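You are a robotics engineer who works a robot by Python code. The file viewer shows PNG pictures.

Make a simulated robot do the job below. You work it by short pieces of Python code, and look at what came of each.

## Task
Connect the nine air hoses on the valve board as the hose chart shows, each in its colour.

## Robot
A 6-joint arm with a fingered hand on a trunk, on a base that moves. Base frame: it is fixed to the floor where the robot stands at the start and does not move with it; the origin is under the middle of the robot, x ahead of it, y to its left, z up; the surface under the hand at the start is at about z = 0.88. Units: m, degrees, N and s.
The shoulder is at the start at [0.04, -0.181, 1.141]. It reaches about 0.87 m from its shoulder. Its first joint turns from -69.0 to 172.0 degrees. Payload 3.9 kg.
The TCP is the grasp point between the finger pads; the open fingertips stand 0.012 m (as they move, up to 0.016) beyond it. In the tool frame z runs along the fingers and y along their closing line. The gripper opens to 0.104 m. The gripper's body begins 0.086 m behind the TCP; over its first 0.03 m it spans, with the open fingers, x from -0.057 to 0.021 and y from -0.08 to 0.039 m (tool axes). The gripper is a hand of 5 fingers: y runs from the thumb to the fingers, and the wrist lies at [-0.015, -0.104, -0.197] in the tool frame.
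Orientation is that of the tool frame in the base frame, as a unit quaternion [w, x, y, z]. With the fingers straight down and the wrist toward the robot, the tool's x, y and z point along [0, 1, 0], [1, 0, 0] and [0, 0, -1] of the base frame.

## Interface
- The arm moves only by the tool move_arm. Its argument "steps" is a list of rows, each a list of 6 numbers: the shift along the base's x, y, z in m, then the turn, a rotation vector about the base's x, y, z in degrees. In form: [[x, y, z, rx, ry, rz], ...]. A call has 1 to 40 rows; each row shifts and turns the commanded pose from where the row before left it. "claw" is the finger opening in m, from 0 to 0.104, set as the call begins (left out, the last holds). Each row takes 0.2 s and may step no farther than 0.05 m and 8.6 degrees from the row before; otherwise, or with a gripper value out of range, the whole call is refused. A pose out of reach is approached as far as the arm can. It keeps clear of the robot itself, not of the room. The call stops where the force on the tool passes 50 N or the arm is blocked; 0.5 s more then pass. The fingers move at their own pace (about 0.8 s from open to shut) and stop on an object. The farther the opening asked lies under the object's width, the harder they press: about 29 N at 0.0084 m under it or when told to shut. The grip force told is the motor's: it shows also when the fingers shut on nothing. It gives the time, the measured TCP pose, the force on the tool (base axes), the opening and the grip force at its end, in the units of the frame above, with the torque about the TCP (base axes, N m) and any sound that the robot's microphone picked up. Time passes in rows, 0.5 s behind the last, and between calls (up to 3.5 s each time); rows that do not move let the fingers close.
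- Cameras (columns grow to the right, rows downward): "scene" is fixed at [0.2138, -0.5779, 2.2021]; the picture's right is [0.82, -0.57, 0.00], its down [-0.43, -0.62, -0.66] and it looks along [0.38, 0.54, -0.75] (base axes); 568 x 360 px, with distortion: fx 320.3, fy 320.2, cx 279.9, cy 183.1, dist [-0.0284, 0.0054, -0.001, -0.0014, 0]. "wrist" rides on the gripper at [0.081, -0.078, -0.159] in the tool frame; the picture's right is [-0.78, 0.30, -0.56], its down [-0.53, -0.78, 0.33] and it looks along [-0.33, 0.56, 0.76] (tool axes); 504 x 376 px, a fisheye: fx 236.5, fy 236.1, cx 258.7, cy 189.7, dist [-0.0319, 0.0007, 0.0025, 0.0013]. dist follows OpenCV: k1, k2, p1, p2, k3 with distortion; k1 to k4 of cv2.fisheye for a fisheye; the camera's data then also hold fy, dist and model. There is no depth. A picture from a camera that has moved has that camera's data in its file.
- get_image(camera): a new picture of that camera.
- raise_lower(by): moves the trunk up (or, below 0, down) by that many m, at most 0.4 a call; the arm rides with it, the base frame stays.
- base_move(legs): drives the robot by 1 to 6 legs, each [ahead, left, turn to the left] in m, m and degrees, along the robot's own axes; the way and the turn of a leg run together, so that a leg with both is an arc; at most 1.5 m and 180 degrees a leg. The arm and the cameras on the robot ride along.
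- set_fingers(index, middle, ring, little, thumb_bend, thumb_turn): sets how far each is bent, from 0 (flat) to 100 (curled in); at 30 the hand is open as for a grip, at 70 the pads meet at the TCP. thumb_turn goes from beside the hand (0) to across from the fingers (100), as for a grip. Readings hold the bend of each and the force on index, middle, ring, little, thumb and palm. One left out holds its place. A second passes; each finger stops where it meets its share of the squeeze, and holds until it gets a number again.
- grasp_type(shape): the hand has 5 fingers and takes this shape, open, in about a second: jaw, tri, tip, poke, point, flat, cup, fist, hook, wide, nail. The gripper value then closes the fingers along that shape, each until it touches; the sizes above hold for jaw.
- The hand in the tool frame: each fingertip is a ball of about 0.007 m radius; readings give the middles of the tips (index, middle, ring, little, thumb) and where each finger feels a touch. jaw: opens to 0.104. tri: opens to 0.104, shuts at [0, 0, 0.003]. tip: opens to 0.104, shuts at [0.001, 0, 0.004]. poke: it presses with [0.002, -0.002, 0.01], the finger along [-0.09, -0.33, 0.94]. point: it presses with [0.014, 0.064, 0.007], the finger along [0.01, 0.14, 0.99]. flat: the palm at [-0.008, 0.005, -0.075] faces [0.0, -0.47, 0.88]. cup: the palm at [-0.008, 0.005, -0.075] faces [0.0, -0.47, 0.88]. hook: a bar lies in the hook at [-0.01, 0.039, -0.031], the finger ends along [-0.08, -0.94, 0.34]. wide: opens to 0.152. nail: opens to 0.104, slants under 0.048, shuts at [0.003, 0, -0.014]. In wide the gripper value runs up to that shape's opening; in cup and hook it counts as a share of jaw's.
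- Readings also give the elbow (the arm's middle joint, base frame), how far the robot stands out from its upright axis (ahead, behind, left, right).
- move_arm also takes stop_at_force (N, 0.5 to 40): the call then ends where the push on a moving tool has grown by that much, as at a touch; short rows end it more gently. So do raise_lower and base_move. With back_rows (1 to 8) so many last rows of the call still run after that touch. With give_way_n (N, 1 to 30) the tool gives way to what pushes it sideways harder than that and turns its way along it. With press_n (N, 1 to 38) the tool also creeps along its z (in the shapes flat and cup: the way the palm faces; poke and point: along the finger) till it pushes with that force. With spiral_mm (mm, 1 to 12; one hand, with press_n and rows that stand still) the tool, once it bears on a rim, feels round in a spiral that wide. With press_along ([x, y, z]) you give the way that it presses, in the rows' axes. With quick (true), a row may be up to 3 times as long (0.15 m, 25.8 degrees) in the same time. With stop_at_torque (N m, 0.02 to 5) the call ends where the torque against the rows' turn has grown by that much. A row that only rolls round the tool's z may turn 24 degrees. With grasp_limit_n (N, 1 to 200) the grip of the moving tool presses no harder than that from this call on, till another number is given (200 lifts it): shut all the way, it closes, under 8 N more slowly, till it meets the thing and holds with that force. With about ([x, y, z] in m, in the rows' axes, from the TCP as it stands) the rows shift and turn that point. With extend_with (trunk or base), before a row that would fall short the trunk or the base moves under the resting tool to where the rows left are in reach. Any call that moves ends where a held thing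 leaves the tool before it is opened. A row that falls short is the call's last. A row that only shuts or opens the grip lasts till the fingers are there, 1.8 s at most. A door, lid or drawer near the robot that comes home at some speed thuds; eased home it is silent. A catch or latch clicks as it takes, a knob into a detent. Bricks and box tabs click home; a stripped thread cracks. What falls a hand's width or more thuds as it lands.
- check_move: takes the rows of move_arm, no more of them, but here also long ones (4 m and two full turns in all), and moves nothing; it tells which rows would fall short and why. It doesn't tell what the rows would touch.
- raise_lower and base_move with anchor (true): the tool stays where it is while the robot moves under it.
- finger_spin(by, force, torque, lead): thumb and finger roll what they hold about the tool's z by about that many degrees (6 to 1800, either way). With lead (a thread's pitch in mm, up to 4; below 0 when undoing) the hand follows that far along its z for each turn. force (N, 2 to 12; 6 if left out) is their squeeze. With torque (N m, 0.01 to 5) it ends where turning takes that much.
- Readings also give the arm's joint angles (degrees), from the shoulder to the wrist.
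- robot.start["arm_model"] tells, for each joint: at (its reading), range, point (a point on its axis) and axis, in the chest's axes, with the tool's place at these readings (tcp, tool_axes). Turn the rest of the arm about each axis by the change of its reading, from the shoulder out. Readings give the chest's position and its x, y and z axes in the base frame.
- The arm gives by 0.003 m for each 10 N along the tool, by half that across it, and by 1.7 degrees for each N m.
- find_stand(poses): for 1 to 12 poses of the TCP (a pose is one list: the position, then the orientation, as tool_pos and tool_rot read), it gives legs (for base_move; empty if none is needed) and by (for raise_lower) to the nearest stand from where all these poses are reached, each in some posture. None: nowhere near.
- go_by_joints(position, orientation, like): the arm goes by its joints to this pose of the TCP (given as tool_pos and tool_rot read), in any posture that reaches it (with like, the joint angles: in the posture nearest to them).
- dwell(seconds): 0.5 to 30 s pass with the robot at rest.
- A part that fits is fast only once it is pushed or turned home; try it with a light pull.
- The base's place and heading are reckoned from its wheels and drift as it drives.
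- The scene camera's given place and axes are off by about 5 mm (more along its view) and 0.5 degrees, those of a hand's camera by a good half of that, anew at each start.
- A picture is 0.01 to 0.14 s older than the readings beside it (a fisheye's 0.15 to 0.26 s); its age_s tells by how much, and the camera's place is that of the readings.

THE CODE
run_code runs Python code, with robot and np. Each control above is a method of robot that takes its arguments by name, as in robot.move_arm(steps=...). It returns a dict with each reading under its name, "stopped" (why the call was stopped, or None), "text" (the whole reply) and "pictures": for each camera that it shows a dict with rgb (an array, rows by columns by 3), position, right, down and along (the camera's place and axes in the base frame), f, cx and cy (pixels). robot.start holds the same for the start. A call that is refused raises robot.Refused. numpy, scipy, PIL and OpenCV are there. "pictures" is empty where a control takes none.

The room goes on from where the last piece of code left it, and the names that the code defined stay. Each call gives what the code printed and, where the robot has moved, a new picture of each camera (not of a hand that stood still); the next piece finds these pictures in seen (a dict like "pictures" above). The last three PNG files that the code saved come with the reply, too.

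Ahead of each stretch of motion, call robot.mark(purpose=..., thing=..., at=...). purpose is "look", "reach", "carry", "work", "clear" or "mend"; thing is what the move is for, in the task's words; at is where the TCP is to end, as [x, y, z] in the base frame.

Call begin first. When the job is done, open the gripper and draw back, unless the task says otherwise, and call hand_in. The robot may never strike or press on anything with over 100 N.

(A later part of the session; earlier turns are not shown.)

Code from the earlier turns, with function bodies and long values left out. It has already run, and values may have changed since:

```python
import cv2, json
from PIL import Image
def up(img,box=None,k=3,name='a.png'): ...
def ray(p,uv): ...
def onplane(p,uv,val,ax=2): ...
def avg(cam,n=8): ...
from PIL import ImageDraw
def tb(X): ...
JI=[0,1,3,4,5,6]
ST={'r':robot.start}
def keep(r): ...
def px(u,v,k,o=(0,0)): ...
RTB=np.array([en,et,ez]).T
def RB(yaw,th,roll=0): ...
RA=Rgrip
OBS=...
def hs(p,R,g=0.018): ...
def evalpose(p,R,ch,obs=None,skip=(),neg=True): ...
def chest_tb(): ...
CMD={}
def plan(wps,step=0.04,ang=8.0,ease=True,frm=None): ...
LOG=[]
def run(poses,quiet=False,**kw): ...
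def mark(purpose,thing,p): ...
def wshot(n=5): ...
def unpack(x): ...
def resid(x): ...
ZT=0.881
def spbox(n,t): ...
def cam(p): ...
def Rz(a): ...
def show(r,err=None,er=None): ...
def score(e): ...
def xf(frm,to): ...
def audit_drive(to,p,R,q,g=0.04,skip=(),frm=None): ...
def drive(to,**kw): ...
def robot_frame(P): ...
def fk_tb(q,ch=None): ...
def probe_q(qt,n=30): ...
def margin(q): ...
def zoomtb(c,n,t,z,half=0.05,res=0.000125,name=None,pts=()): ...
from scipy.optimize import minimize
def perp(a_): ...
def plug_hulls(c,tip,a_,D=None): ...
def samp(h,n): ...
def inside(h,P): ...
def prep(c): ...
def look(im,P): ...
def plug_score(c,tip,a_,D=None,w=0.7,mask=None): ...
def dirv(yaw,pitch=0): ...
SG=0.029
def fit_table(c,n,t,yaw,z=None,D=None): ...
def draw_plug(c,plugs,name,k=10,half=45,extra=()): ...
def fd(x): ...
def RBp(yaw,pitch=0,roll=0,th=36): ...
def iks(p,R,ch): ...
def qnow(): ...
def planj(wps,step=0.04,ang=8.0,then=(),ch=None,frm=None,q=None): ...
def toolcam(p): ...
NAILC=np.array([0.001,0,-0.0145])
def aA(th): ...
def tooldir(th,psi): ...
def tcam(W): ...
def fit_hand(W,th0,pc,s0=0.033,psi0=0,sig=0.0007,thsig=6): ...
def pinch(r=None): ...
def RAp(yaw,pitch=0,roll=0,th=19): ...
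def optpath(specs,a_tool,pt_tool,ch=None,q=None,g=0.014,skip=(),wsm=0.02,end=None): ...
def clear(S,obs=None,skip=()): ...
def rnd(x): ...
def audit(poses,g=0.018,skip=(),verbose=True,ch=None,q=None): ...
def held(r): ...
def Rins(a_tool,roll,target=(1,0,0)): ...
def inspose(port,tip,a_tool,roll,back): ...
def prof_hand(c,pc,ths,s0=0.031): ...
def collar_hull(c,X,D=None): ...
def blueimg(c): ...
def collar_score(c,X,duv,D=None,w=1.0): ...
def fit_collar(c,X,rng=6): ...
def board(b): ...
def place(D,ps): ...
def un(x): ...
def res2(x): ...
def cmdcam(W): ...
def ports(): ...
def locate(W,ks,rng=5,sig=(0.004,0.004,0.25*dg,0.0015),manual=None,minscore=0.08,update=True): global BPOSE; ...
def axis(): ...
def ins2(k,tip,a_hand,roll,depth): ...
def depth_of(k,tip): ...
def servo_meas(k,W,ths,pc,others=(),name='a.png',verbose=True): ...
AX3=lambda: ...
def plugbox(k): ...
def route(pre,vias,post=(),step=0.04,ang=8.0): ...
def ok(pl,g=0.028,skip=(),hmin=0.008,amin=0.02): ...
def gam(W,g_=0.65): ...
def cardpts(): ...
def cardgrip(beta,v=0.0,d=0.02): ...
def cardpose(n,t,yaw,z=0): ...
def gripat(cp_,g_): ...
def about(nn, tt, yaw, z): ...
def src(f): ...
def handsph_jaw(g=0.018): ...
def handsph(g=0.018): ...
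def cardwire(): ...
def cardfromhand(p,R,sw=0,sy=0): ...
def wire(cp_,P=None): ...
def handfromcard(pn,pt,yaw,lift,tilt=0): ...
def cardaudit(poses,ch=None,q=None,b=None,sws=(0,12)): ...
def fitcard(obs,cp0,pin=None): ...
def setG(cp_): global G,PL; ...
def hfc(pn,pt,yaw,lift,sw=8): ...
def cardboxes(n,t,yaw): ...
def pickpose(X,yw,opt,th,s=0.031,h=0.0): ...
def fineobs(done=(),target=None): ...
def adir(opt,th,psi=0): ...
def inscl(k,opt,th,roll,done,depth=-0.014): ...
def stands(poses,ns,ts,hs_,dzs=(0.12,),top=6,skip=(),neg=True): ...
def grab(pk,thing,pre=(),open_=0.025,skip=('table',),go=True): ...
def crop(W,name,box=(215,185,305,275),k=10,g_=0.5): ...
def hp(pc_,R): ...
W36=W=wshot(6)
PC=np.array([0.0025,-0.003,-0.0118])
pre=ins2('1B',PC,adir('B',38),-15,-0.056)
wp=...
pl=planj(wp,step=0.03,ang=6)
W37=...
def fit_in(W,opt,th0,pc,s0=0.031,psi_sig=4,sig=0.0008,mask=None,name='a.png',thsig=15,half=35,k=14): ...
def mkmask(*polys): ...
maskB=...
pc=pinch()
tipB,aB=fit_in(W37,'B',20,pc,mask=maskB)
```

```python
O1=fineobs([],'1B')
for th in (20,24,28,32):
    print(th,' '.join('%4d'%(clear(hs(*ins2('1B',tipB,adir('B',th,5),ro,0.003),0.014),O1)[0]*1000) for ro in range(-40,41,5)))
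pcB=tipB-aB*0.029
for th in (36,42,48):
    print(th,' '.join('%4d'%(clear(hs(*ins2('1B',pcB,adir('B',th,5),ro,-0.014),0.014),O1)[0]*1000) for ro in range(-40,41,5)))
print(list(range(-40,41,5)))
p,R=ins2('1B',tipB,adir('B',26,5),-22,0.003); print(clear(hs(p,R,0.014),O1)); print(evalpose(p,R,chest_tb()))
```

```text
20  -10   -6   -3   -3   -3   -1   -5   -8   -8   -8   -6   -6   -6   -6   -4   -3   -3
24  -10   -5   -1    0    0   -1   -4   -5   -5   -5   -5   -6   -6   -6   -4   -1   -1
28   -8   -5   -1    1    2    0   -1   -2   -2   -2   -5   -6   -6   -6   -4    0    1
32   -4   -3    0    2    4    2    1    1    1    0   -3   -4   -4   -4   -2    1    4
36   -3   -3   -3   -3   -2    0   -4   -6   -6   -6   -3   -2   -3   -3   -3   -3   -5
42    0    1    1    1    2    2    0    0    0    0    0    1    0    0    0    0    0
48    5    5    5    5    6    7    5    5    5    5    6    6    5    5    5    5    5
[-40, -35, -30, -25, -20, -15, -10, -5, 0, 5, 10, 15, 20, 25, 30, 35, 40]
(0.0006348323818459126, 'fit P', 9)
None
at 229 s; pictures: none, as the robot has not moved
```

```python
c=cmdcam(W37); x0=tb(onplane(c,px(148,668,2),0.888))[0]; print(x0)
X2,yw2,sc=fit_table(c,x0[0],x0[1],-40); print(X2,yw2,sc); draw_plug(c,[(X2+dirv(yw2)*SG,dirv(yw2))],'a.png',half=40,k=10)
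e0=ins2('1B',tipB,adir('B',28,5),-22,0.0); e1=ins2('1B',pcB,adir('B',44,5),-20,-0.014)
print('1B'); r1=stands([e0,e1],(0.02,0.05,0.085),(0.72,0.8),(10,20,30),dzs=(0.09,),top=8)
pa=pickpose(X2,yw2,'A',20); pb=pickpose(X2,yw2,'B',32)
print('pick A'); _=stands([pa],(-0.06,0.02,0.085),(0.5,0.6,0.7,0.8),(-20,0,20,35),dzs=(0.09,0.2),top=6)
print('pick B'); _=stands([pb],(-0.06,0.02,0.085),(0.5,0.6,0.7,0.8),(-20,0,20,35),dzs=(0.09,),top=6)
print('PUSHER R A'); _=stands([ins2('PUSHER R',NAILC,adir('A',20),25,-0.02)],(0.02,0.085),(0.4,0.5,0.6,0.7,0.8),(-20,0,20,35),dzs=(0.09,0.2),top=6)
print('PUSHER R B'); _=stands([ins2('PUSHER R',NAILC,adir('B',30),0,-0.02)],(0.02,0.085),(0.4,0.5,0.6,0.7,0.8),(-20,0,20,35),dzs=(0.09,0.2),top=6)
```

```text
[0.71197523 0.5329422  0.888     ]
[0.71326952 0.53632334 0.888     ] -55.43638489775775 1728.3130031371295
1B
(34, [34, 38], (0.02, 0.72, 30, 0.09))
(33, [33, 47], (0.02, 0.8, 30, 0.09))
(31, [31, 34], (0.05, 0.8, 20, 0.09))
(29, [29, 36], (0.05, 0.72, 30, 0.09))
(29, [29, 45], (0.05, 0.8, 30, 0.09))
(28, [28, 37], (0.02, 0.8, 20, 0.09))
(27, [27, 45], (0.085, 0.8, 30, 0.09))
(26, [26, 26], (0.05, 0.72, 20, 0.09))
pick A
(1, [1], (0.085, 0.8, 20, 0.09))
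(0, [0], (0.085, 0.7, 20, 0.09))
(-9, [-9], (0.085, 0.6, 35, 0.09))
(-11, [-11], (0.085, 0.8, 35, 0.09))
(-12, [-12], (0.085, 0.7, 35, 0.09))
(-99, [-99], (-0.06, 0.5, -20, 0.09))
pick B
(53, [53], (-0.06, 0.8, 35, 0.09))
(48, [48], (0.02, 0.8, 35, 0.09))
(47, [47], (-0.06, 0.7, 35, 0.09))
(45, [45], (0.02, 0.7, 35, 0.09))
(40, [40], (0.02, 0.8, 20, 0.09))
(40, [40], (0.085, 0.8, 20, 0.09))
PUSHER R A
(38, [38], (0.085, 0.8, 35, 0.2))
(27, [27], (0.085, 0.7, 20, 0.2))
(27, [27], (0.085, 0.7, 35, 0.2))
(26, [26], (0.02, 0.6, 35, 0.2))
(24, [24], (0.02, 0.5, 35, 0.2))
(22, [22], (0.085, 0.5, 20, 0.2))
PUSHER R B
(53, [53], (0.085, 0.6, 35, 0.2))
(50, [50], (0.085, 0.5, 35, 0.2))
(48, [48], (0.085, 0.5, 35, 0.09))
(43, [43], (0.085, 0.4, 35, 0.2))
(36, [36], (0.085, 0.5, 20, 0.2))
(35, [35], (0.085, 0.6, 20, 0.2))
at 229 s; pictures: a.png
```

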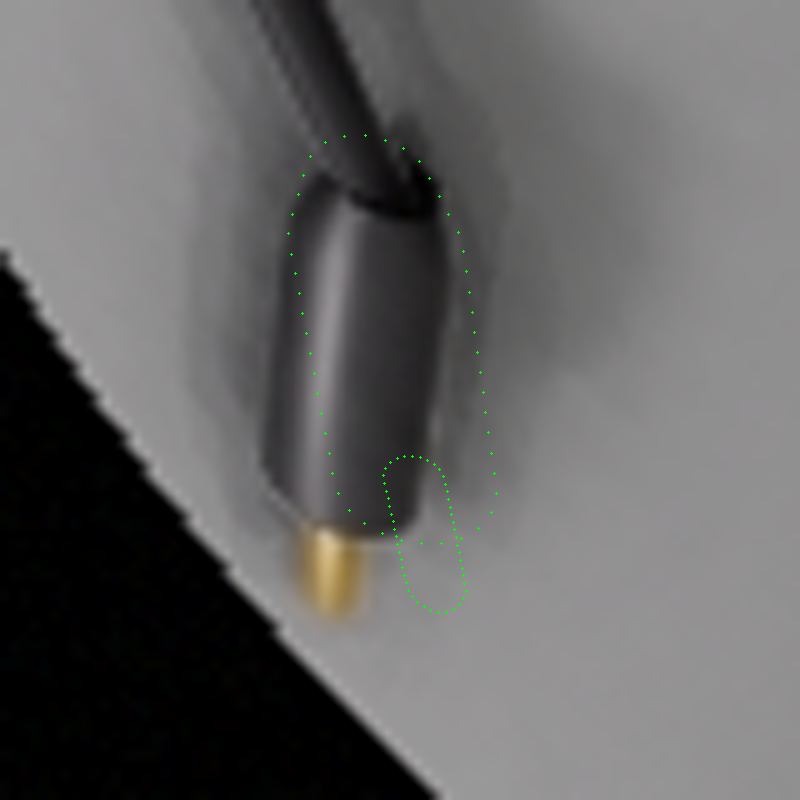

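```python
X2,yw2,sc=fit_table(c,x0[0],x0[1],-72); print(X2,yw2,sc)
_=stands([e0,e1,pickpose(X2,yw2,'B',30),ins2('PUSHER R',NAILC,adir('B',25),0,-0.02),(CMD['p'],CMD['R'])],(0.04,0.085),(0.66,0.72,0.78),(10,20,30),dzs=(0.09,),top=8)
```

```text
[0.7124279  0.53604919 0.888     ] -75.63464505215755 2984.3714621555214
(22, [27, 26, 22, 29, 26], (0.085, 0.66, 30, 0.09))
(22, [25, 34, 34, 22, 31], (0.085, 0.72, 30, 0.09))
(13, [18, 16, 13, 18, 15], (0.085, 0.66, 20, 0.09))
at 229 s; pictures: none, as the robot has not moved
```

```python
r=drive((0.08,0.72,30.),anchor=True)
W=wshot(4); _=locate(W,['2A','2B','3A','3B','4B','GATE R','GATE L','STOP L'],rng=6)
pc=pinch(); tipB,aB=fit_in(W,'B',18,pc,mask=maskB); print(depth_of('1B',tipB))
```

```text
t 232.9 stop: None | tcp [0.765  0.6879 0.9291] err mm None None | F [ 0.4 -0.2 -0.2] gap 0.0049 grip 7.0 ff [5.8, 0.0, 0.0, 0.0, 5.9, 0.1]
    {'touch': [[0.0028, 0.0017, -0.0085], None, None, None, [0.0022, -0.011, -0.0067]]}
base [ 0.0799  0.7173 30.1   ]
board [ 8.135e-01  6.476e-01  6.702e-01 -6.000e-04] shift mm [-1.1  3.1  0.3] res px {'2A': 0.1, '2B': 0.1, '3A': 0.2, '3B': 0.1, 'GATE R': 0.4, 'GATE L': 0.1, 'STOP L': 0.5}
  th 10.4 psi 1.1 off -0.8 -0.4 s 27.3 tip [-24.2  -4.5  -1.9] score 4225
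  th 11.3 psi 1.9 off -1.0 -0.2 s 27.7 tip [-24.4  -3.9  -1.2] score 4212
  th 14.8 psi 3.7 off -0.6 -0.4 s 30.7 tip [-27.   -3.1   0.9] score 3374
[-30.1  -1.7   8. ]
at 233 s; pictures: scene, wrist, a.png
```

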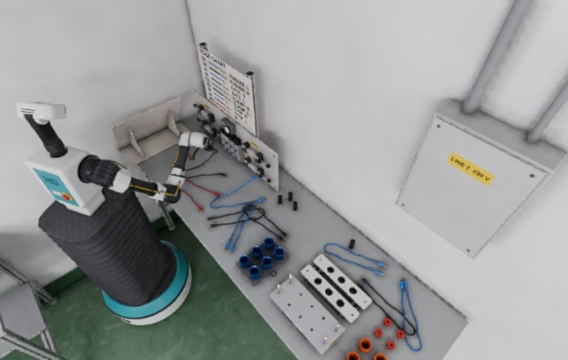

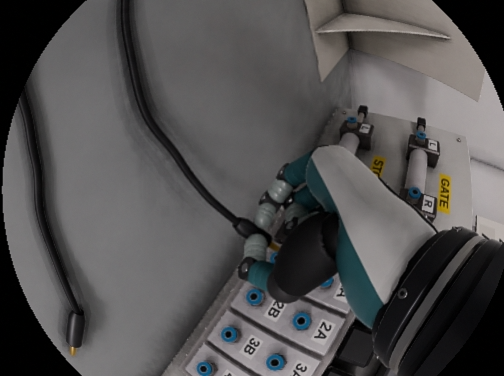

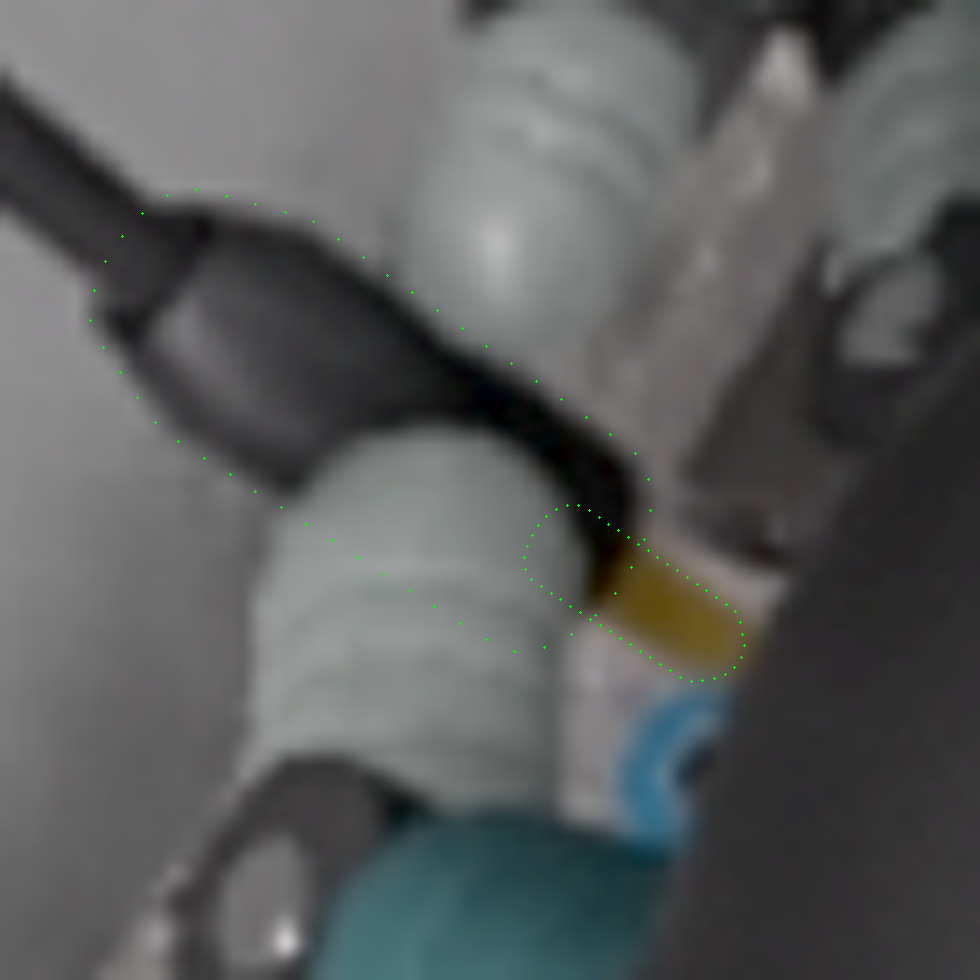

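```python
pcB=pinch(); 
R=RB(14,30); tgt=(np.array([0.742,0.69,0.8915])-R@pcB,R)
mark('mend','black hose plug slipping in the pinch',tgt[0])
pl=plan([(np.array([0.746,0.689,0.91])-R@pcB,R),tgt],step=0.015,ang=6)
if ok(pl,0.014,skip=('table',)):
    r=run(pl); r=run([],hold=1,claw=0.028)
    W=wshot(3); up(gam(W)['rgb'],k=2,name='a.png')
    for yw_ in (0,14,28):
        print(yw_,[(th,score(evalpose(*pickpose([0.742,0.69,0.888],yw_,'A',th),chest_tb()))) for th in (20,)], rnd(clear(hs(*pickpose([0.742,0.69,0.888],yw_,'A',20),0.025),skip=('table',))))
    for ro in (0,5,10,50):
        e=evalpose(*ins2('1B',NAILC,adir('A',21),ro,-0.016),chest_tb()); print(ro,score(e),e and e[0][JI].round())
```

```text
rows 6 ikerr 0.000 jump 8 margin (32, 0, [28, 25, 98, 36, -83, -73]) arm (0.056, 'reg', 6, 3) hand (0.046, 'valves', 10, 0) end [25, 33, 91, 62, -77, -81]
t 234.6 stop: None | tcp [0.7435 0.695  0.8864] err mm [-3.2 -0.9  0.2] [ 0.2 -0.2 -0.4] | F [ 0.1 -0.4 -0.3] gap 0.0042 grip 7.2 ff [7.9, 0.0, 0.1, 0.0, 7.9, 0.0]
    {'touch': [[0.0, 0.003, -0.0072], None, None, None, [-0.0001, -0.01, -0.0079]]}
t 236.0 stop: None | tcp [0.7439 0.6953 0.8864] err mm [-1.8 -0.4  0.2] [ 0.1 -0.2 -0.2] | F [-0.  -0.4 -0.2] gap 0.028 grip 0.1 ff [0.0, 0.0, 0.0, 0.0, 0.1, 0.0]
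    {'mean force': [-0.12, -0.05, 0.28]}
0 [(20, 14)] (0.035, 'valves', 20)
14 [(20, 15)] (0.055, 'cylL', 20)
28 [(20, 15)] (0.057, 'valves', 2)
0 17 [ 52.   3.  48. -41. -98. 118.]
5 16 [ 51.   4.  53. -35. -99. 118.]
10 15 [ 50.   5.  57. -30. -99. 118.]
50 16 [ 40.  21.  79.  22. -98. 130.]
at 236 s; pictures: scene, wrist, a.png
```

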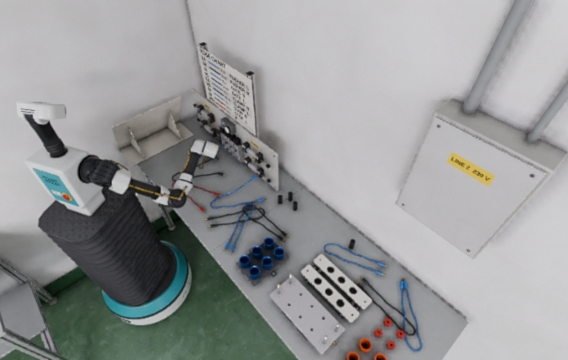

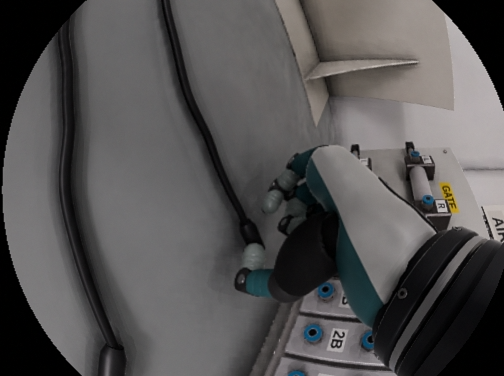

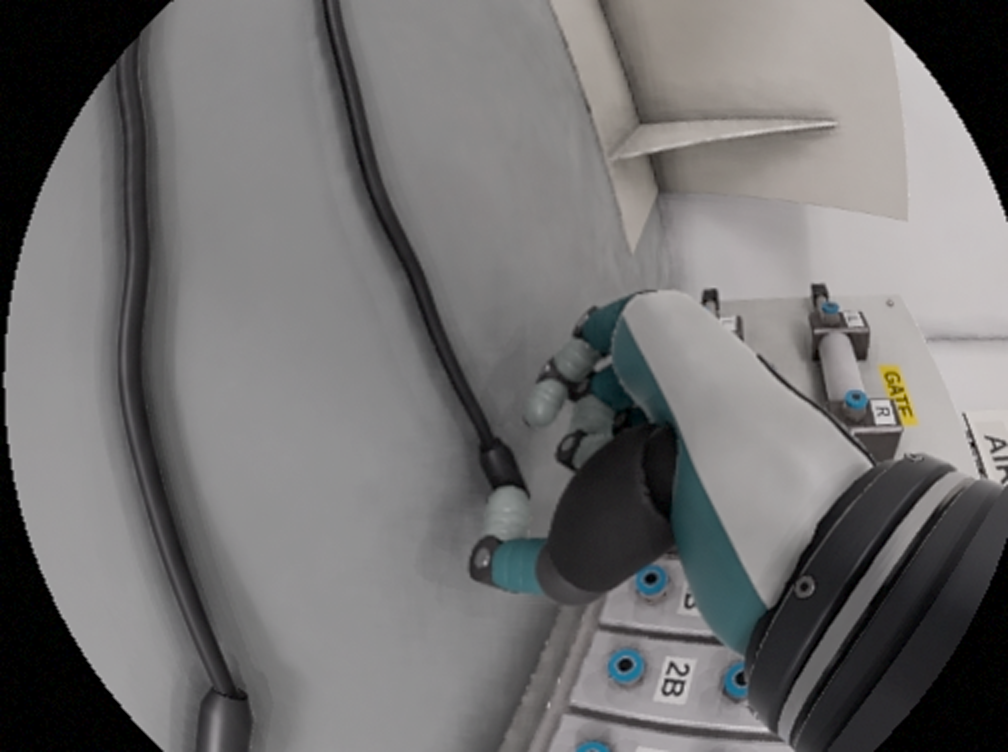

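```python
pa=pickpose([0.741,0.69,0.888],8,'A',19,h=0.045)
pl=route([(CMD['p']+[-0.005,0,0.035],CMD['R'])],[(np.array([0.715,0.69,0.965]),RA(100,0,10)),pa])
if ok(pl,0.028,skip=('table',)):
    print([x[0].round(3).tolist() for x in pl]); print(rnd(min(clear(hs(p,R,0.028),{'t':OBS['table']}) for p,R in pl[2:])))
    mark('reach','black hose, first plug',pa[0]-[0,0,0.045])
    r=run(pl,hold=1,claw=0.025)
    W=wshot(5); c=cmdcam(W); up(gam(W)['rgb'],k=2,name='a.png')
    X1,yw1,sc=fit_table(c,0.741,0.69,8); print(X1,yw1,sc); draw_plug(c,[(X1+dirv(yw1)*SG,dirv(yw1))],'b.png',half=40,k=10)
```

```text
rows 27 ikerr 0.000 jump 8 margin (9, 13, [37, 16, 97, 8, -106, 16]) arm (0.062, 'reg', 6, 2) hand (0.039, 'valves', 2, 18) end [40, 0, 71, -42, -103, 106]
[[0.742, 0.696, 0.91], [0.738, 0.693, 0.921], [0.735, 0.689, 0.921], [0.731, 0.685, 0.923], [0.728, 0.682, 0.926], [0.725, 0.68, 0.929], [0.721, 0.679, 0.933], [0.718, 0.678, 0.937], [0.716, 0.678, 0.941], [0.714, 0.679, 0.946], [0.713, 0.681, 0.95], [0.712, 0.683, 0.955], [0.713, 0.686, 0.959], [0.714, 0.689, 0.964], [0.717, 0.692, 0.968], [0.72, 0.695, 0.97], [0.722, 0.696, 0.97], [0.726, 0.697, 0.97], [0.729, 0.698, 0.967], [0.732, 0.698, 0.963], [0.735, 0.697, 0.958], [0.737, 0.696, 0.952], [0.739, 0.695, 0.945], [0.741, 0.694, 0.937], [0.742, 0.692, 0.93], [0.743, 0.691, 0.922], [0.743, 0.69, 0.919]]
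(0.045, 't', 0)
t 242.0 stop: None | tcp [0.7423 0.6908 0.9201] err mm [-0.5  0.6  1.1] [0.1 0.1 0.2] | F [-0.1 -0.8  0. ] gap 0.0239 grip 0.0 ff [0.0, 0.1, 0.0, 0.1, 0.0, 0.0]
[0.74411672 0.68926254 0.888     ] -2.182016212906124 4415.410465985801
at 242 s; pictures: scene, wrist, a.png, b.png
```

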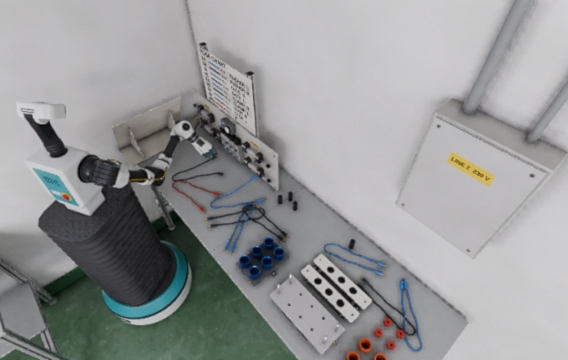

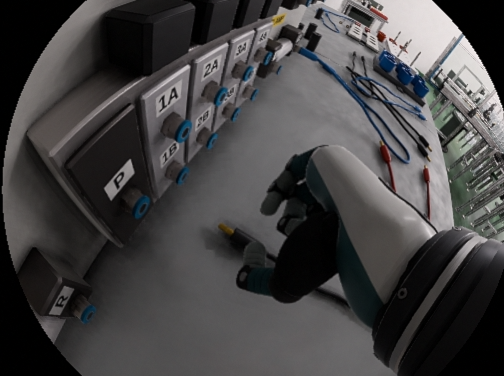

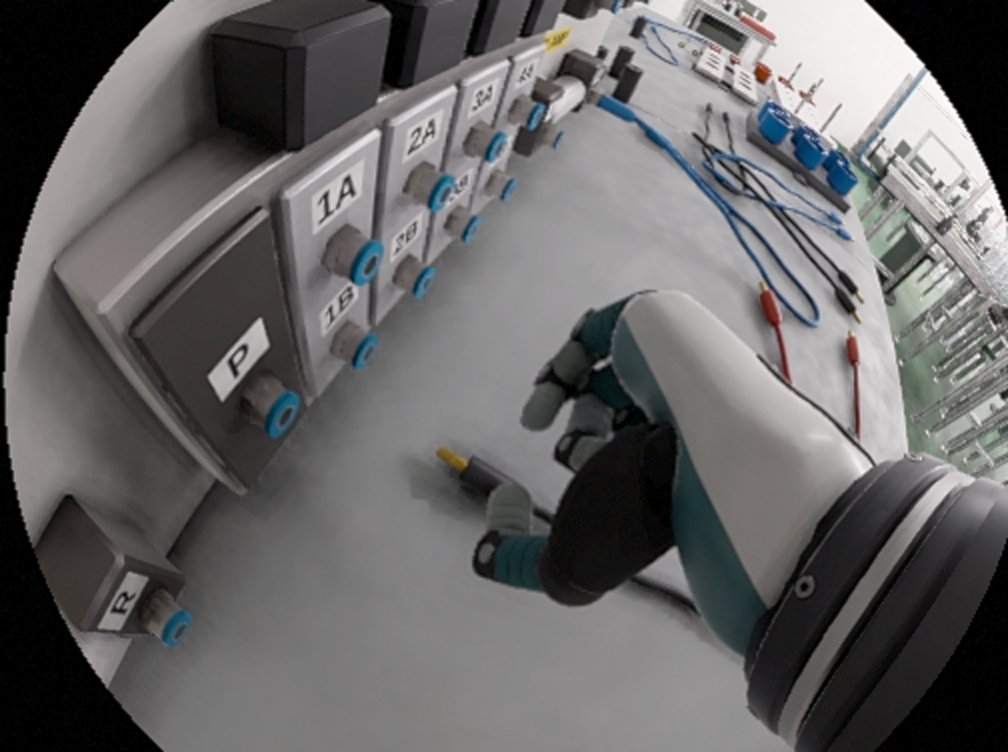

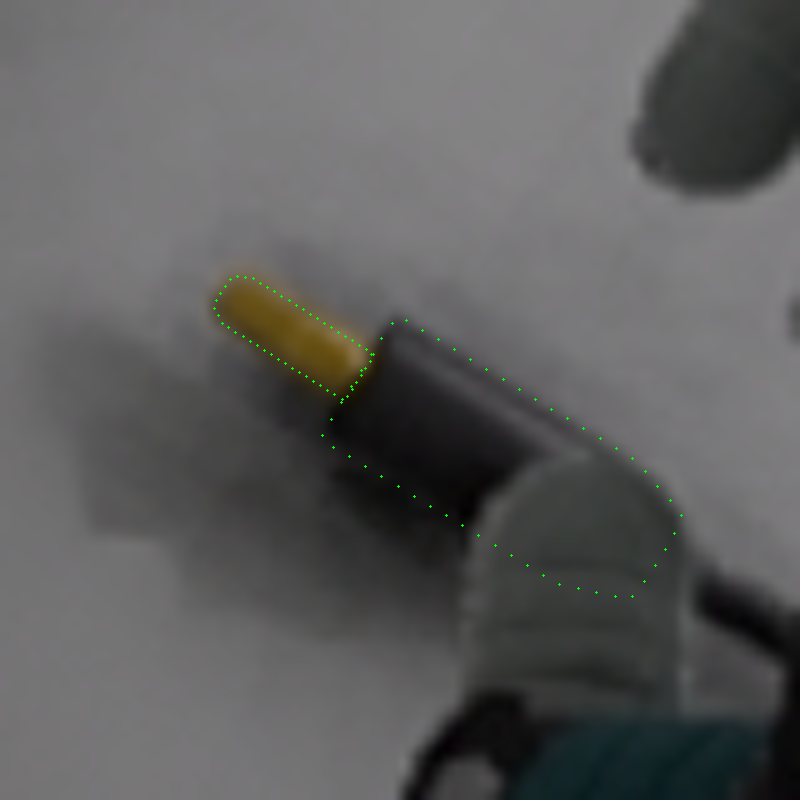

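```python
_=locate(W,['1A','1B','2A','2B','3A','3B','P','STOP R'])
def pickpose(X,yw,opt,th,s=0.033,h=0.0,y0=-0.0015):
    R=RB(yw,th) if opt=='B' else RA(yw,th,0)
    pc_=np.array(X)+dirv(yw)*(SG-s)+[0,0,h]
    return pc_-R@(NAILC+[0,y0,0]),R
def grab(pk,pre=(),open_=0.025,skip=('table',),lim=8):
    p,R=pk
    h0=(CMD['p']-p)[2]
    pl=plan(list(pre)+([(p+[0,0,0.022],R)] if h0>0.03 else [])+[(p+[0,0,0.005],R)],step=0.022,ang=7)
    if not ok(pl,0.03,skip=skip,hmin=0.003): return None
    r=run(pl,quiet=True,**({} if abs(ST['r']['finger_gap']-open_)<0.003 else dict(claw=open_)))
    if r['stopped']: show(r); return None
    r=run([],hold=6,press_n=3,press_along=[0,0,-1],quiet=True)
    for i in range(2):
        if r['finger forces'][0]+r['finger forces'][4]>1.0 or r['mean force'][2]>1.5: break
        r=run([],hold=3,press_n=3,press_along=[0,0,-1],quiet=True)
    show(r); z_=(CMD['p']+CMD['R']@NAILC)[2]; print('pinch z %.4f'%z_)
    if z_>ZT+0.0105 or max(r['finger forces'][1:4])>1.0: print('NOT DOWN'); return None
    r=run([],hold=4,claw=0,grasp_limit_n=lim,press_n=3,press_along=[0,0,-1])
    return r
pa=pickpose(X1,yw1,'A',19)
r=grab(pa)
if r:
    mark('carry','black hose, first plug to port 1B',ins2('1B',NAILC,adir('A',19),5,-0.035)[0])
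    pre=ins2('1B',np.array([0.003,-0.002,-0.0143]),adir('A',19),4,-0.046)
    pl=plan([(CMD['p']+[0,0,0.012],CMD['R']),pre],step=0.012,ang=4)
    if ok(pl,0.014,skip=('table',)):
        r=run(pl,hold=2,grasp_limit_n=16,claw=0)
        W38=W=wshot(6); up(gam(W)['rgb'],k=2,name='b.png')
        maskA=mkmask([[245,262],[245.5,240],[250,234.5],[257,233.5],[264,235.5],[269,241],[269,262]],[[274,270],[279,252],[287,239],[298,227],[315,215],[340,215],[340,300],[280,300]])
        print(r['fingertips']); tipA,aA_=fit_in(W,'A',19,pinch(),mask=maskA)
```

```text
board [ 8.123e-01  6.464e-01  6.275e-01 -6.000e-04] shift mm [-1.2 -1.2 -0.1] res px {'1A': 0.3, '1B': 0.2, '2A': 0.2, '2B': 0.1, '3A': 0.3, '3B': 0.1, 'P': 0.7, 'STOP R': 0.8}
rows 4 ikerr 0.000 jump 6 margin (10, 1, [42, 0, 64, -42, -105, 116]) arm (0.098, 'valves', 6, 3) hand (0.028, 'valves', 20, 3) end [41, 0, 60, -41, -103, 120]
t 245.0 stop: None | tcp [0.7437 0.6896 0.8746] err mm None None | F [-0.4  0.1  2.5] gap 0.025 grip 0.0 ff [0.0, 0.1, 0.0, 0.1, 3.0, 0.1]
    {'mean force': [0.22, -0.19, 0.97], 'touch': [None, None, None, None, [-0.0022, -0.0236, -0.0063]]}
pinch z 0.8886
t 246.8 stop: None | tcp [0.7437 0.6889 0.8726] err mm [ 0.  -0.7 -2. ] [0. 0. 0.] | F [-0.2  1.2  3.9] gap 0.0089 grip 8.2 ff [7.7, 0.0, 0.0, 0.0, 9.0, 0.1]
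    {'mean force': [-0.2, 0.46, 2.73], 'touch': [[0.0034, 0.006, -0.0141], None, None, None, [0.002, -0.0095, -0.0143]]}
rows 6 ikerr 0.000 jump 1 margin (10, 3, [44, 2, 64, -39, -105, 115]) arm (0.088, 'reg', 6, 5) hand (0.028, 'valves', 20, 3) end [46, 3, 63, -37, -105, 114]
t 248.5 stop: None | tcp [0.7675 0.6875 0.9218] err mm [-0.2  0.1 -1.7] [ 0.2  0.2 -0. ] | F [ 0.2  0.4 -0.1] gap 0.0073 grip 7.4 ff [7.9, 0.0, 0.0, 0.1, 7.5, 0.1]
    {'mean force': [-0.07, 0.29, -0.2], 'touch': [[0.0034, 0.0047, -0.0137], None, None, None, [0.0021, -0.0073, -0.0129]]}
[[0.0042, 0.01, -0.014], [-0.0089, -0.0029, -0.0577], [-0.0263, -0.0046, -0.0652], [-0.0371, -0.0055, -0.0698], [0.0029, -0.0127, -0.0147]]
  th 12.7 psi -3.7 off 0.6 -0.7 s 31.8 tip [33.6 -4.  -5.8] score 6479
  th 21.6 psi 0.5 off 1.0 -0.5 s 32.8 tip [32.8 -1.5 -0.3] score 6426
  th 21.6 psi 0.5 off 0.9 -0.5 s 32.8 tip [32.9 -1.6 -0.4] score 6424
at 249 s; pictures: scene, wrist, b.png, a.png
```

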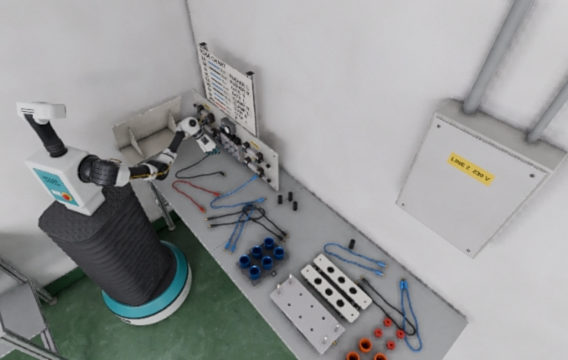

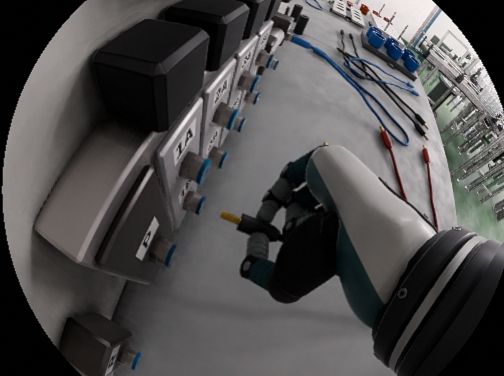

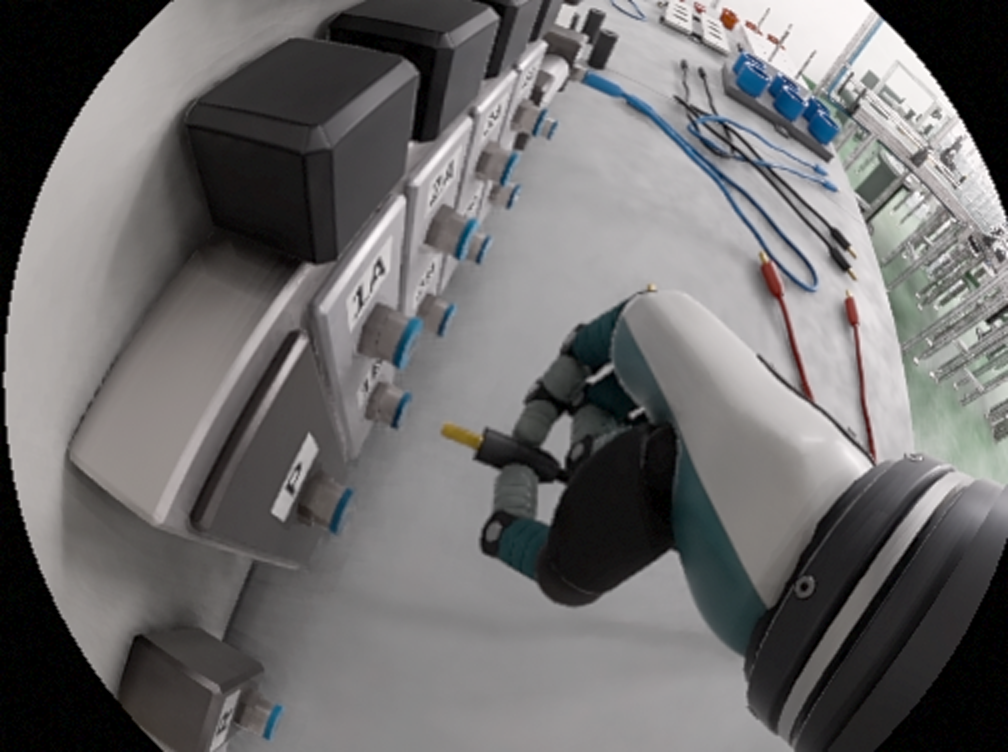

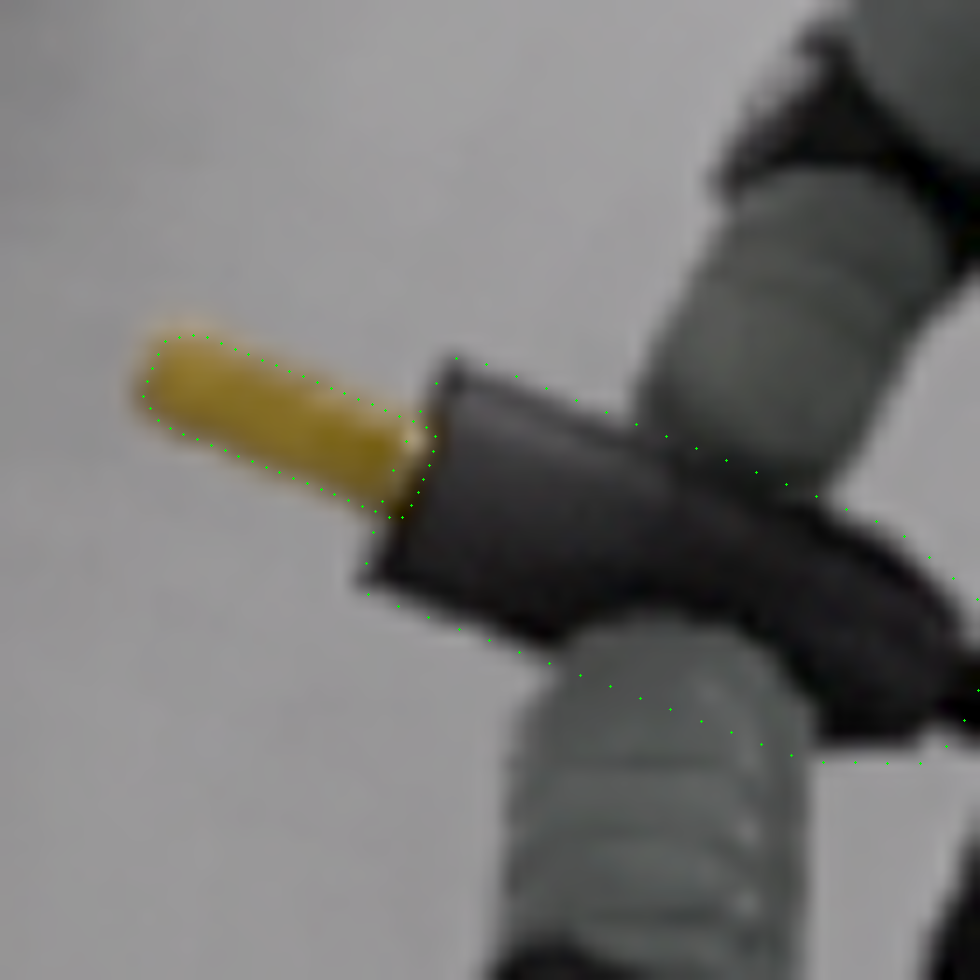

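```python
def fit_th(W,opt,th,pc,s0=0.032,sig=0.0007):
    c=tcam(W); pc=np.array(pc,float)
    def mk(x):
        a_=adir(opt,th,x[0]*3); u=np.cross(a_,[0,1,0]);u/=np.linalg.norm(u); v=np.cross(u,a_)
        return pc+u*x[1]*1e-3+v*x[2]*1e-3+a_*(s0+x[3]*1e-3),a_
    f=lambda x,w:-plug_score(c,*mk(x),None,w,maskA)+60*((x[1]*1e-3/sig)**2+(x[2]*1e-3/sig)**2)
    best=None
    for x0 in ([0,0,0,0],[1.5,0,0,0],[-1.5,0,0,0],[0,0,0,2.5],[0,0,0,-2.5]):
        x=np.array(x0,float)
        for w in (1.4,0.7):
            s_=minimize(f,x,args=(w,),method='Nelder-Mead',options=dict(initial_simplex=x+np.vstack([np.zeros(4),np.eye(4)*w]),xatol=0.03,fatol=1)); x=s_.x
        if best is None or s_.fun<best.fun: best=s_
    x=best.x; print('  th',th,'psi %.1f'%(x[0]*3),'off',x[1:3].round(1),'s %.1f'%(s0*1e3+x[3]),'score',round(-best.fun),'tip',(mk(x)[0]*1e3).round(1))
    return mk(x)
def pinch_avg(n=3):
    T=[pinch(L) for L in LOG[-n:] if held(L)]; return np.mean(T,0)
def meas(k,W,opt,th,pc,name='a.png',rng=4):
    tip_,a_=fit_th(W,opt,th,pc); c=tcam(W); cc=cmdcam(W); Pp=ports(); p,R=W['cmd']
    ob=fit_collar(cc,Pp[k],rng); C0=cc['position']@RTB
    if ob and ob[1]>0.06: d=ray(cc,ob[0])[0]@RTB; X=C0+d*np.linalg.norm(Pp[k]-C0)
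    else: X=Pp[k]; d=(X-C0)/np.linalg.norm(X-C0); print('collar not seen')
    e=p+R@tip_-X; ax=axis(); v=d-ax*(d@ax); v/=np.linalg.norm(v); l=np.cross(ax,v)
    print('  collar %.2f shift'%(ob[1] if ob else 0),((X-Pp[k])*1e3).round(1),'| tip-mouth ax %.1f lat %.1f view %.1f'%(e@ax*1e3,e@l*1e3,e@v*1e3),'l',l.round(2),'v',v.round(2),'plug dir',(R@a_).round(3))
    I=draw_plug(c,[(tip_,a_)],None,half=50,k=10); dd=ImageDraw.Draw(I)
    for u,v_ in samp(collar_hull(cc,X),40)[0]:
        u=(u-I.org[0]+.5)*I.k-.5;v_=(v_-I.org[1]+.5)*I.k-.5; dd.ellipse([u-1,v_-1,u+1,v_+1],fill='yellow')
    if name: I.save(name)
    return dict(tip=tip_,a=a_,X=X,l=l,v=v,e=e,k=k)
_=locate(W38,['1A','1B','2A','2B','3A','3B','P'])
pcA=np.array([0.003,-0.0014,-0.0138])
M=meas('1B',W38,'A',19.5,pcA)
```

```text
board [0.8135 0.6486 0.7924 0.0014] shift mm [1.2 2.3 2. ] res px {'1A': 0.1, '1B': 0.3, '2A': 0.3, '2B': 0.1, '3A': 0.0, '3B': 0.5, 'P': 0.3}
  th 19.5 psi -0.7 off [ 0.6 -0.7] s 31.9 score 6119 tip [32.9 -2.5 -2.6]
  collar 0.18 shift [-0.  -0.2  0.1] | tip-mouth ax -15.0 lat 0.0 view 4.1 l [-0.01  0.94 -0.35] v [ 0.   -0.35 -0.94] plug dir [ 1.     0.024 -0.009]
at 249 s; pictures: a.png
```

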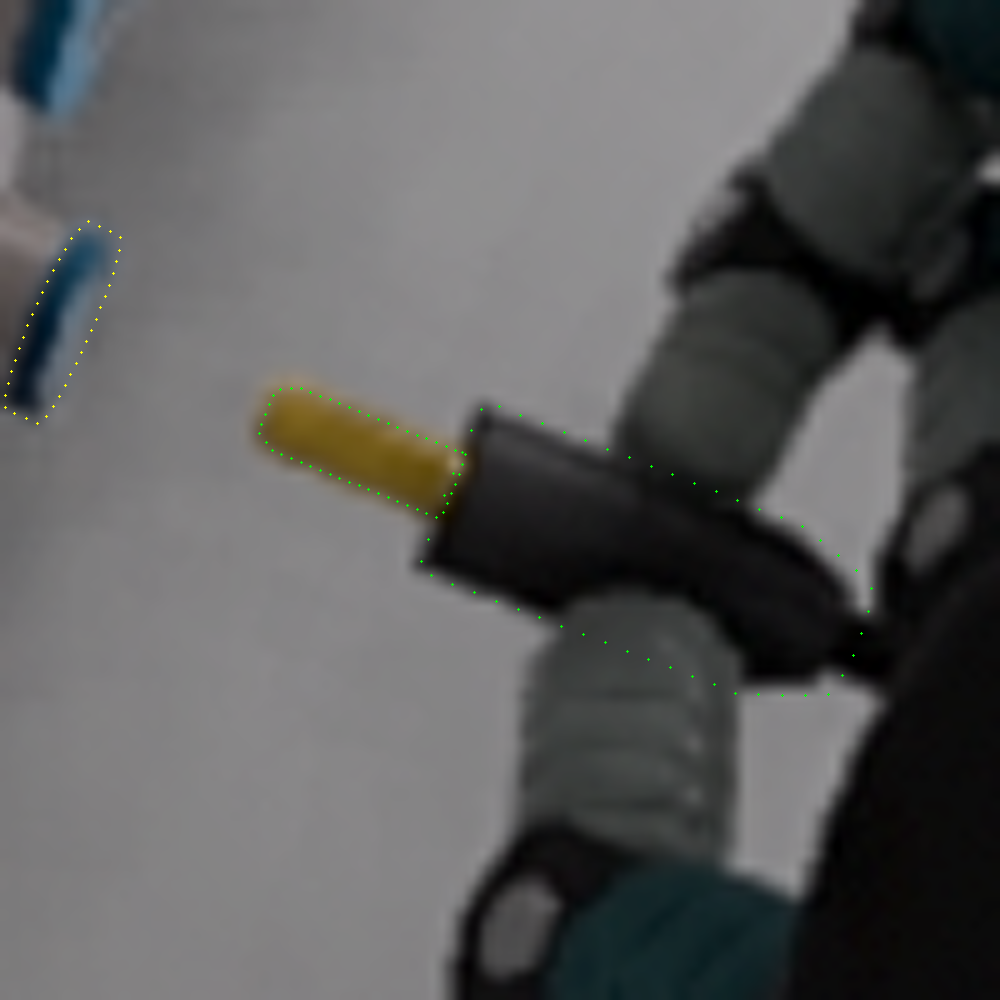

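```python
def nudge(M,ax=-0.002,vw=0.001,lat=0.0,**kw):
    e=M['e']; A_=axis(); d=A_*(ax-e@A_)+M['v']*(vw-e@M['v'])+M['l']*(lat-e@M['l'])
    return run(plan([(CMD['p']+d,CMD['R'])],step=0.008,ease=False),hold=kw.pop('hold',2),**kw)
mark('work','black plug into port 1B',ins2('1B',pcA,adir('A',20),4,-0.015)[0])
r=nudge(M,-0.002,0.0012,grasp_limit_n=28,claw=0)
W39=W=wshot(6); _=locate(W,['1A','1B','2A','2B','3A','3B','P']); M=meas('1B',W,'A',19.5,pcA)
```

```text
t 249.4 stop: None | tcp [0.7808 0.6876 0.9257] err mm [ 0.1 -1.1 -0. ] [ 0.1 -0.1 -0.4] | F [ 0.2  0.1 -0.7] gap 0.0062 grip 12.7 ff [10.5, 0.0, 0.1, 0.1, 11.2, 0.1]
    {'mean force': [0.63, -0.02, -0.5], 'touch': [[0.006, 0.0045, -0.0117], None, None, None, [0.0042, -0.0081, -0.0115]]}
board [0.8134 0.6484 0.8205 0.0018] shift mm [-0.2 -0.3  0.4] res px {'1A': 0.3, '1B': 0.4, '2A': 0.7, '2B': 0.6, '3A': 0.3, '3B': 5.7, 'P': 0.2}
  th 19.5 psi -10.2 off [ 0.8 -0.8] s 34.1 score 5911 tip [34.2 -8.2 -1.9]
  collar 0.11 shift [ 0.3  0.1 -0. ] | tip-mouth ax -0.6 lat 5.0 view -0.5 l [-0.01  0.94 -0.35] v [ 0.01 -0.35 -0.94] plug dir [0.983 0.186 0.004]
at 249 s; pictures: scene, wrist, a.png
```

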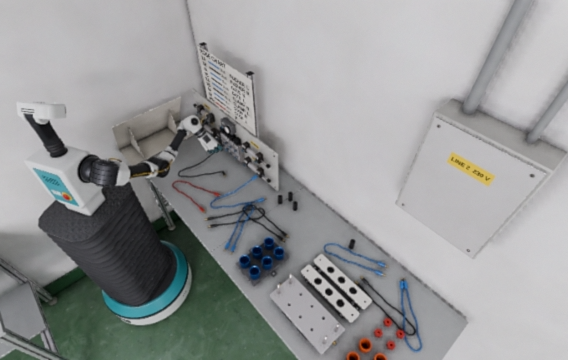

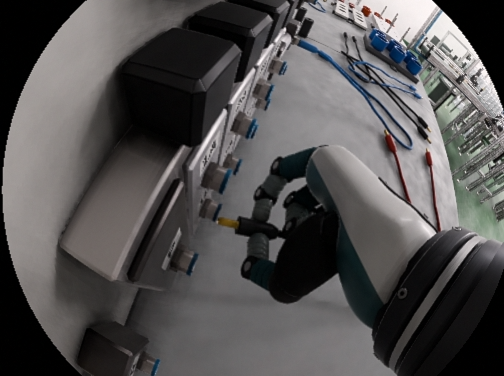

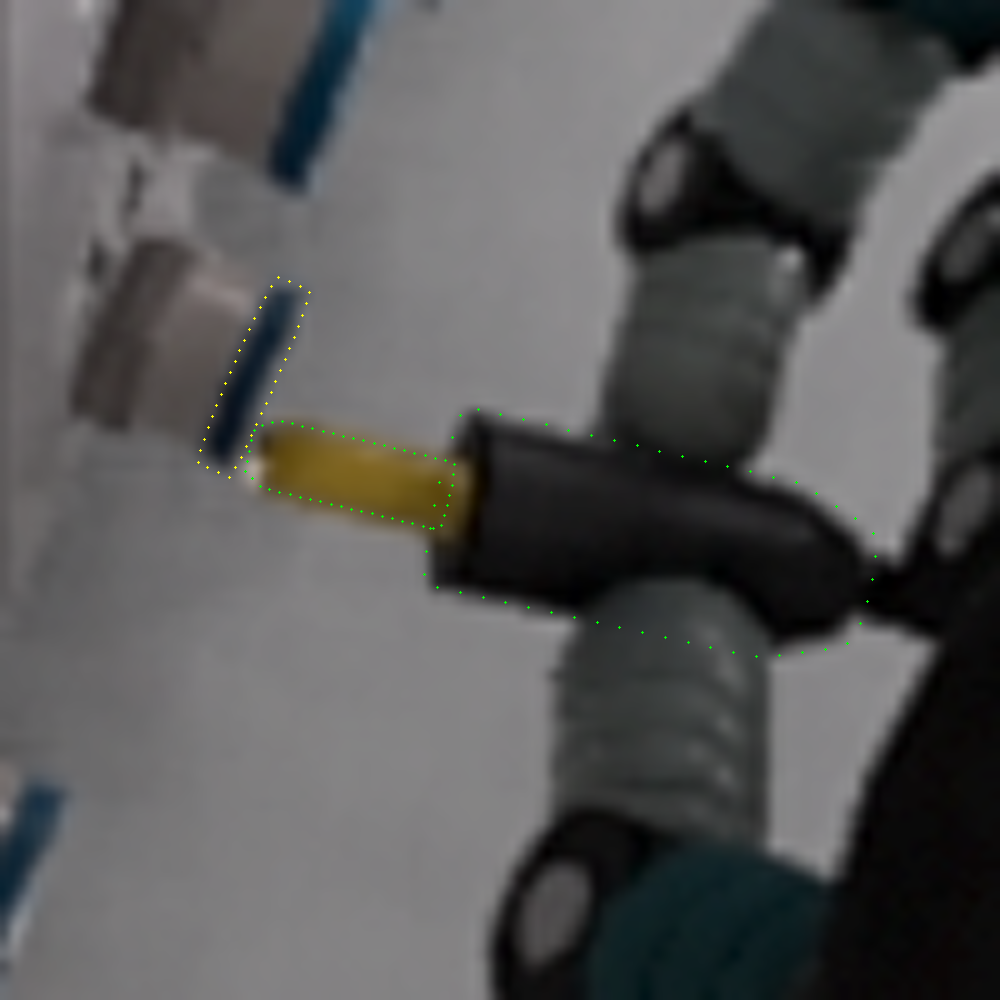

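```python
print(ST['r']['fingertips'])
r=keep(robot.dwell(seconds=1.0)); LOG.append(r); show(r); print(r['fingertips'])
W40=W=wshot(6)
I=Image.new('RGB',(1440,720)); I.paste(crop(W39,None,box=(205,175,295,265),k=8),(0,0)); I.paste(crop(W40,None,box=(205,175,295,265),k=8),(720,0)); I.save('b.png')
for th in (5,10,15,20): fit_th(W,'A',th,pinch())
```

```text
[[0.0071, 0.0082, -0.0143], [-0.0089, -0.0029, -0.0577], [-0.0262, -0.0037, -0.0643], [-0.0371, -0.0055, -0.0698], [0.0015, -0.0135, -0.0143]]
t 250.4 stop: None | tcp [0.7805 0.6877 0.9254] err mm None None | F [ 0.4 -0.2 -0.1] gap 0.0061 grip 12.4 ff [10.8, 0.0, 0.0, 0.0, 11.1, 0.0]
    {'mean force': [-0.02, 0.17, -0.22], 'touch': [[0.0068, 0.0036, -0.0118], None, None, None, [0.0046, -0.0088, -0.012]]}
[[0.0071, 0.0082, -0.0143], [-0.0089, -0.0029, -0.0577], [-0.0262, -0.0037, -0.0643], [-0.0371, -0.0055, -0.0698], [0.0029, -0.0131, -0.0149]]
  th 5 psi -14.0 off [ 0.2 -0.2] s 30.4 score 6356 tip [ 35.  -10.2  -9.2]
  th 10 psi -12.1 off [ 0.4 -0.2] s 31.1 score 6260 tip [35.5 -9.3 -6.3]
  th 15 psi -10.2 off [ 0.4 -0.2] s 31.0 score 6077 tip [35.1 -8.2 -3.6]
  th 20 psi -8.8 off [ 0.2 -0.2] s 30.8 score 5841 tip [34.2 -7.5 -1.3]
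at 250 s; pictures: scene, wrist, b.png
```

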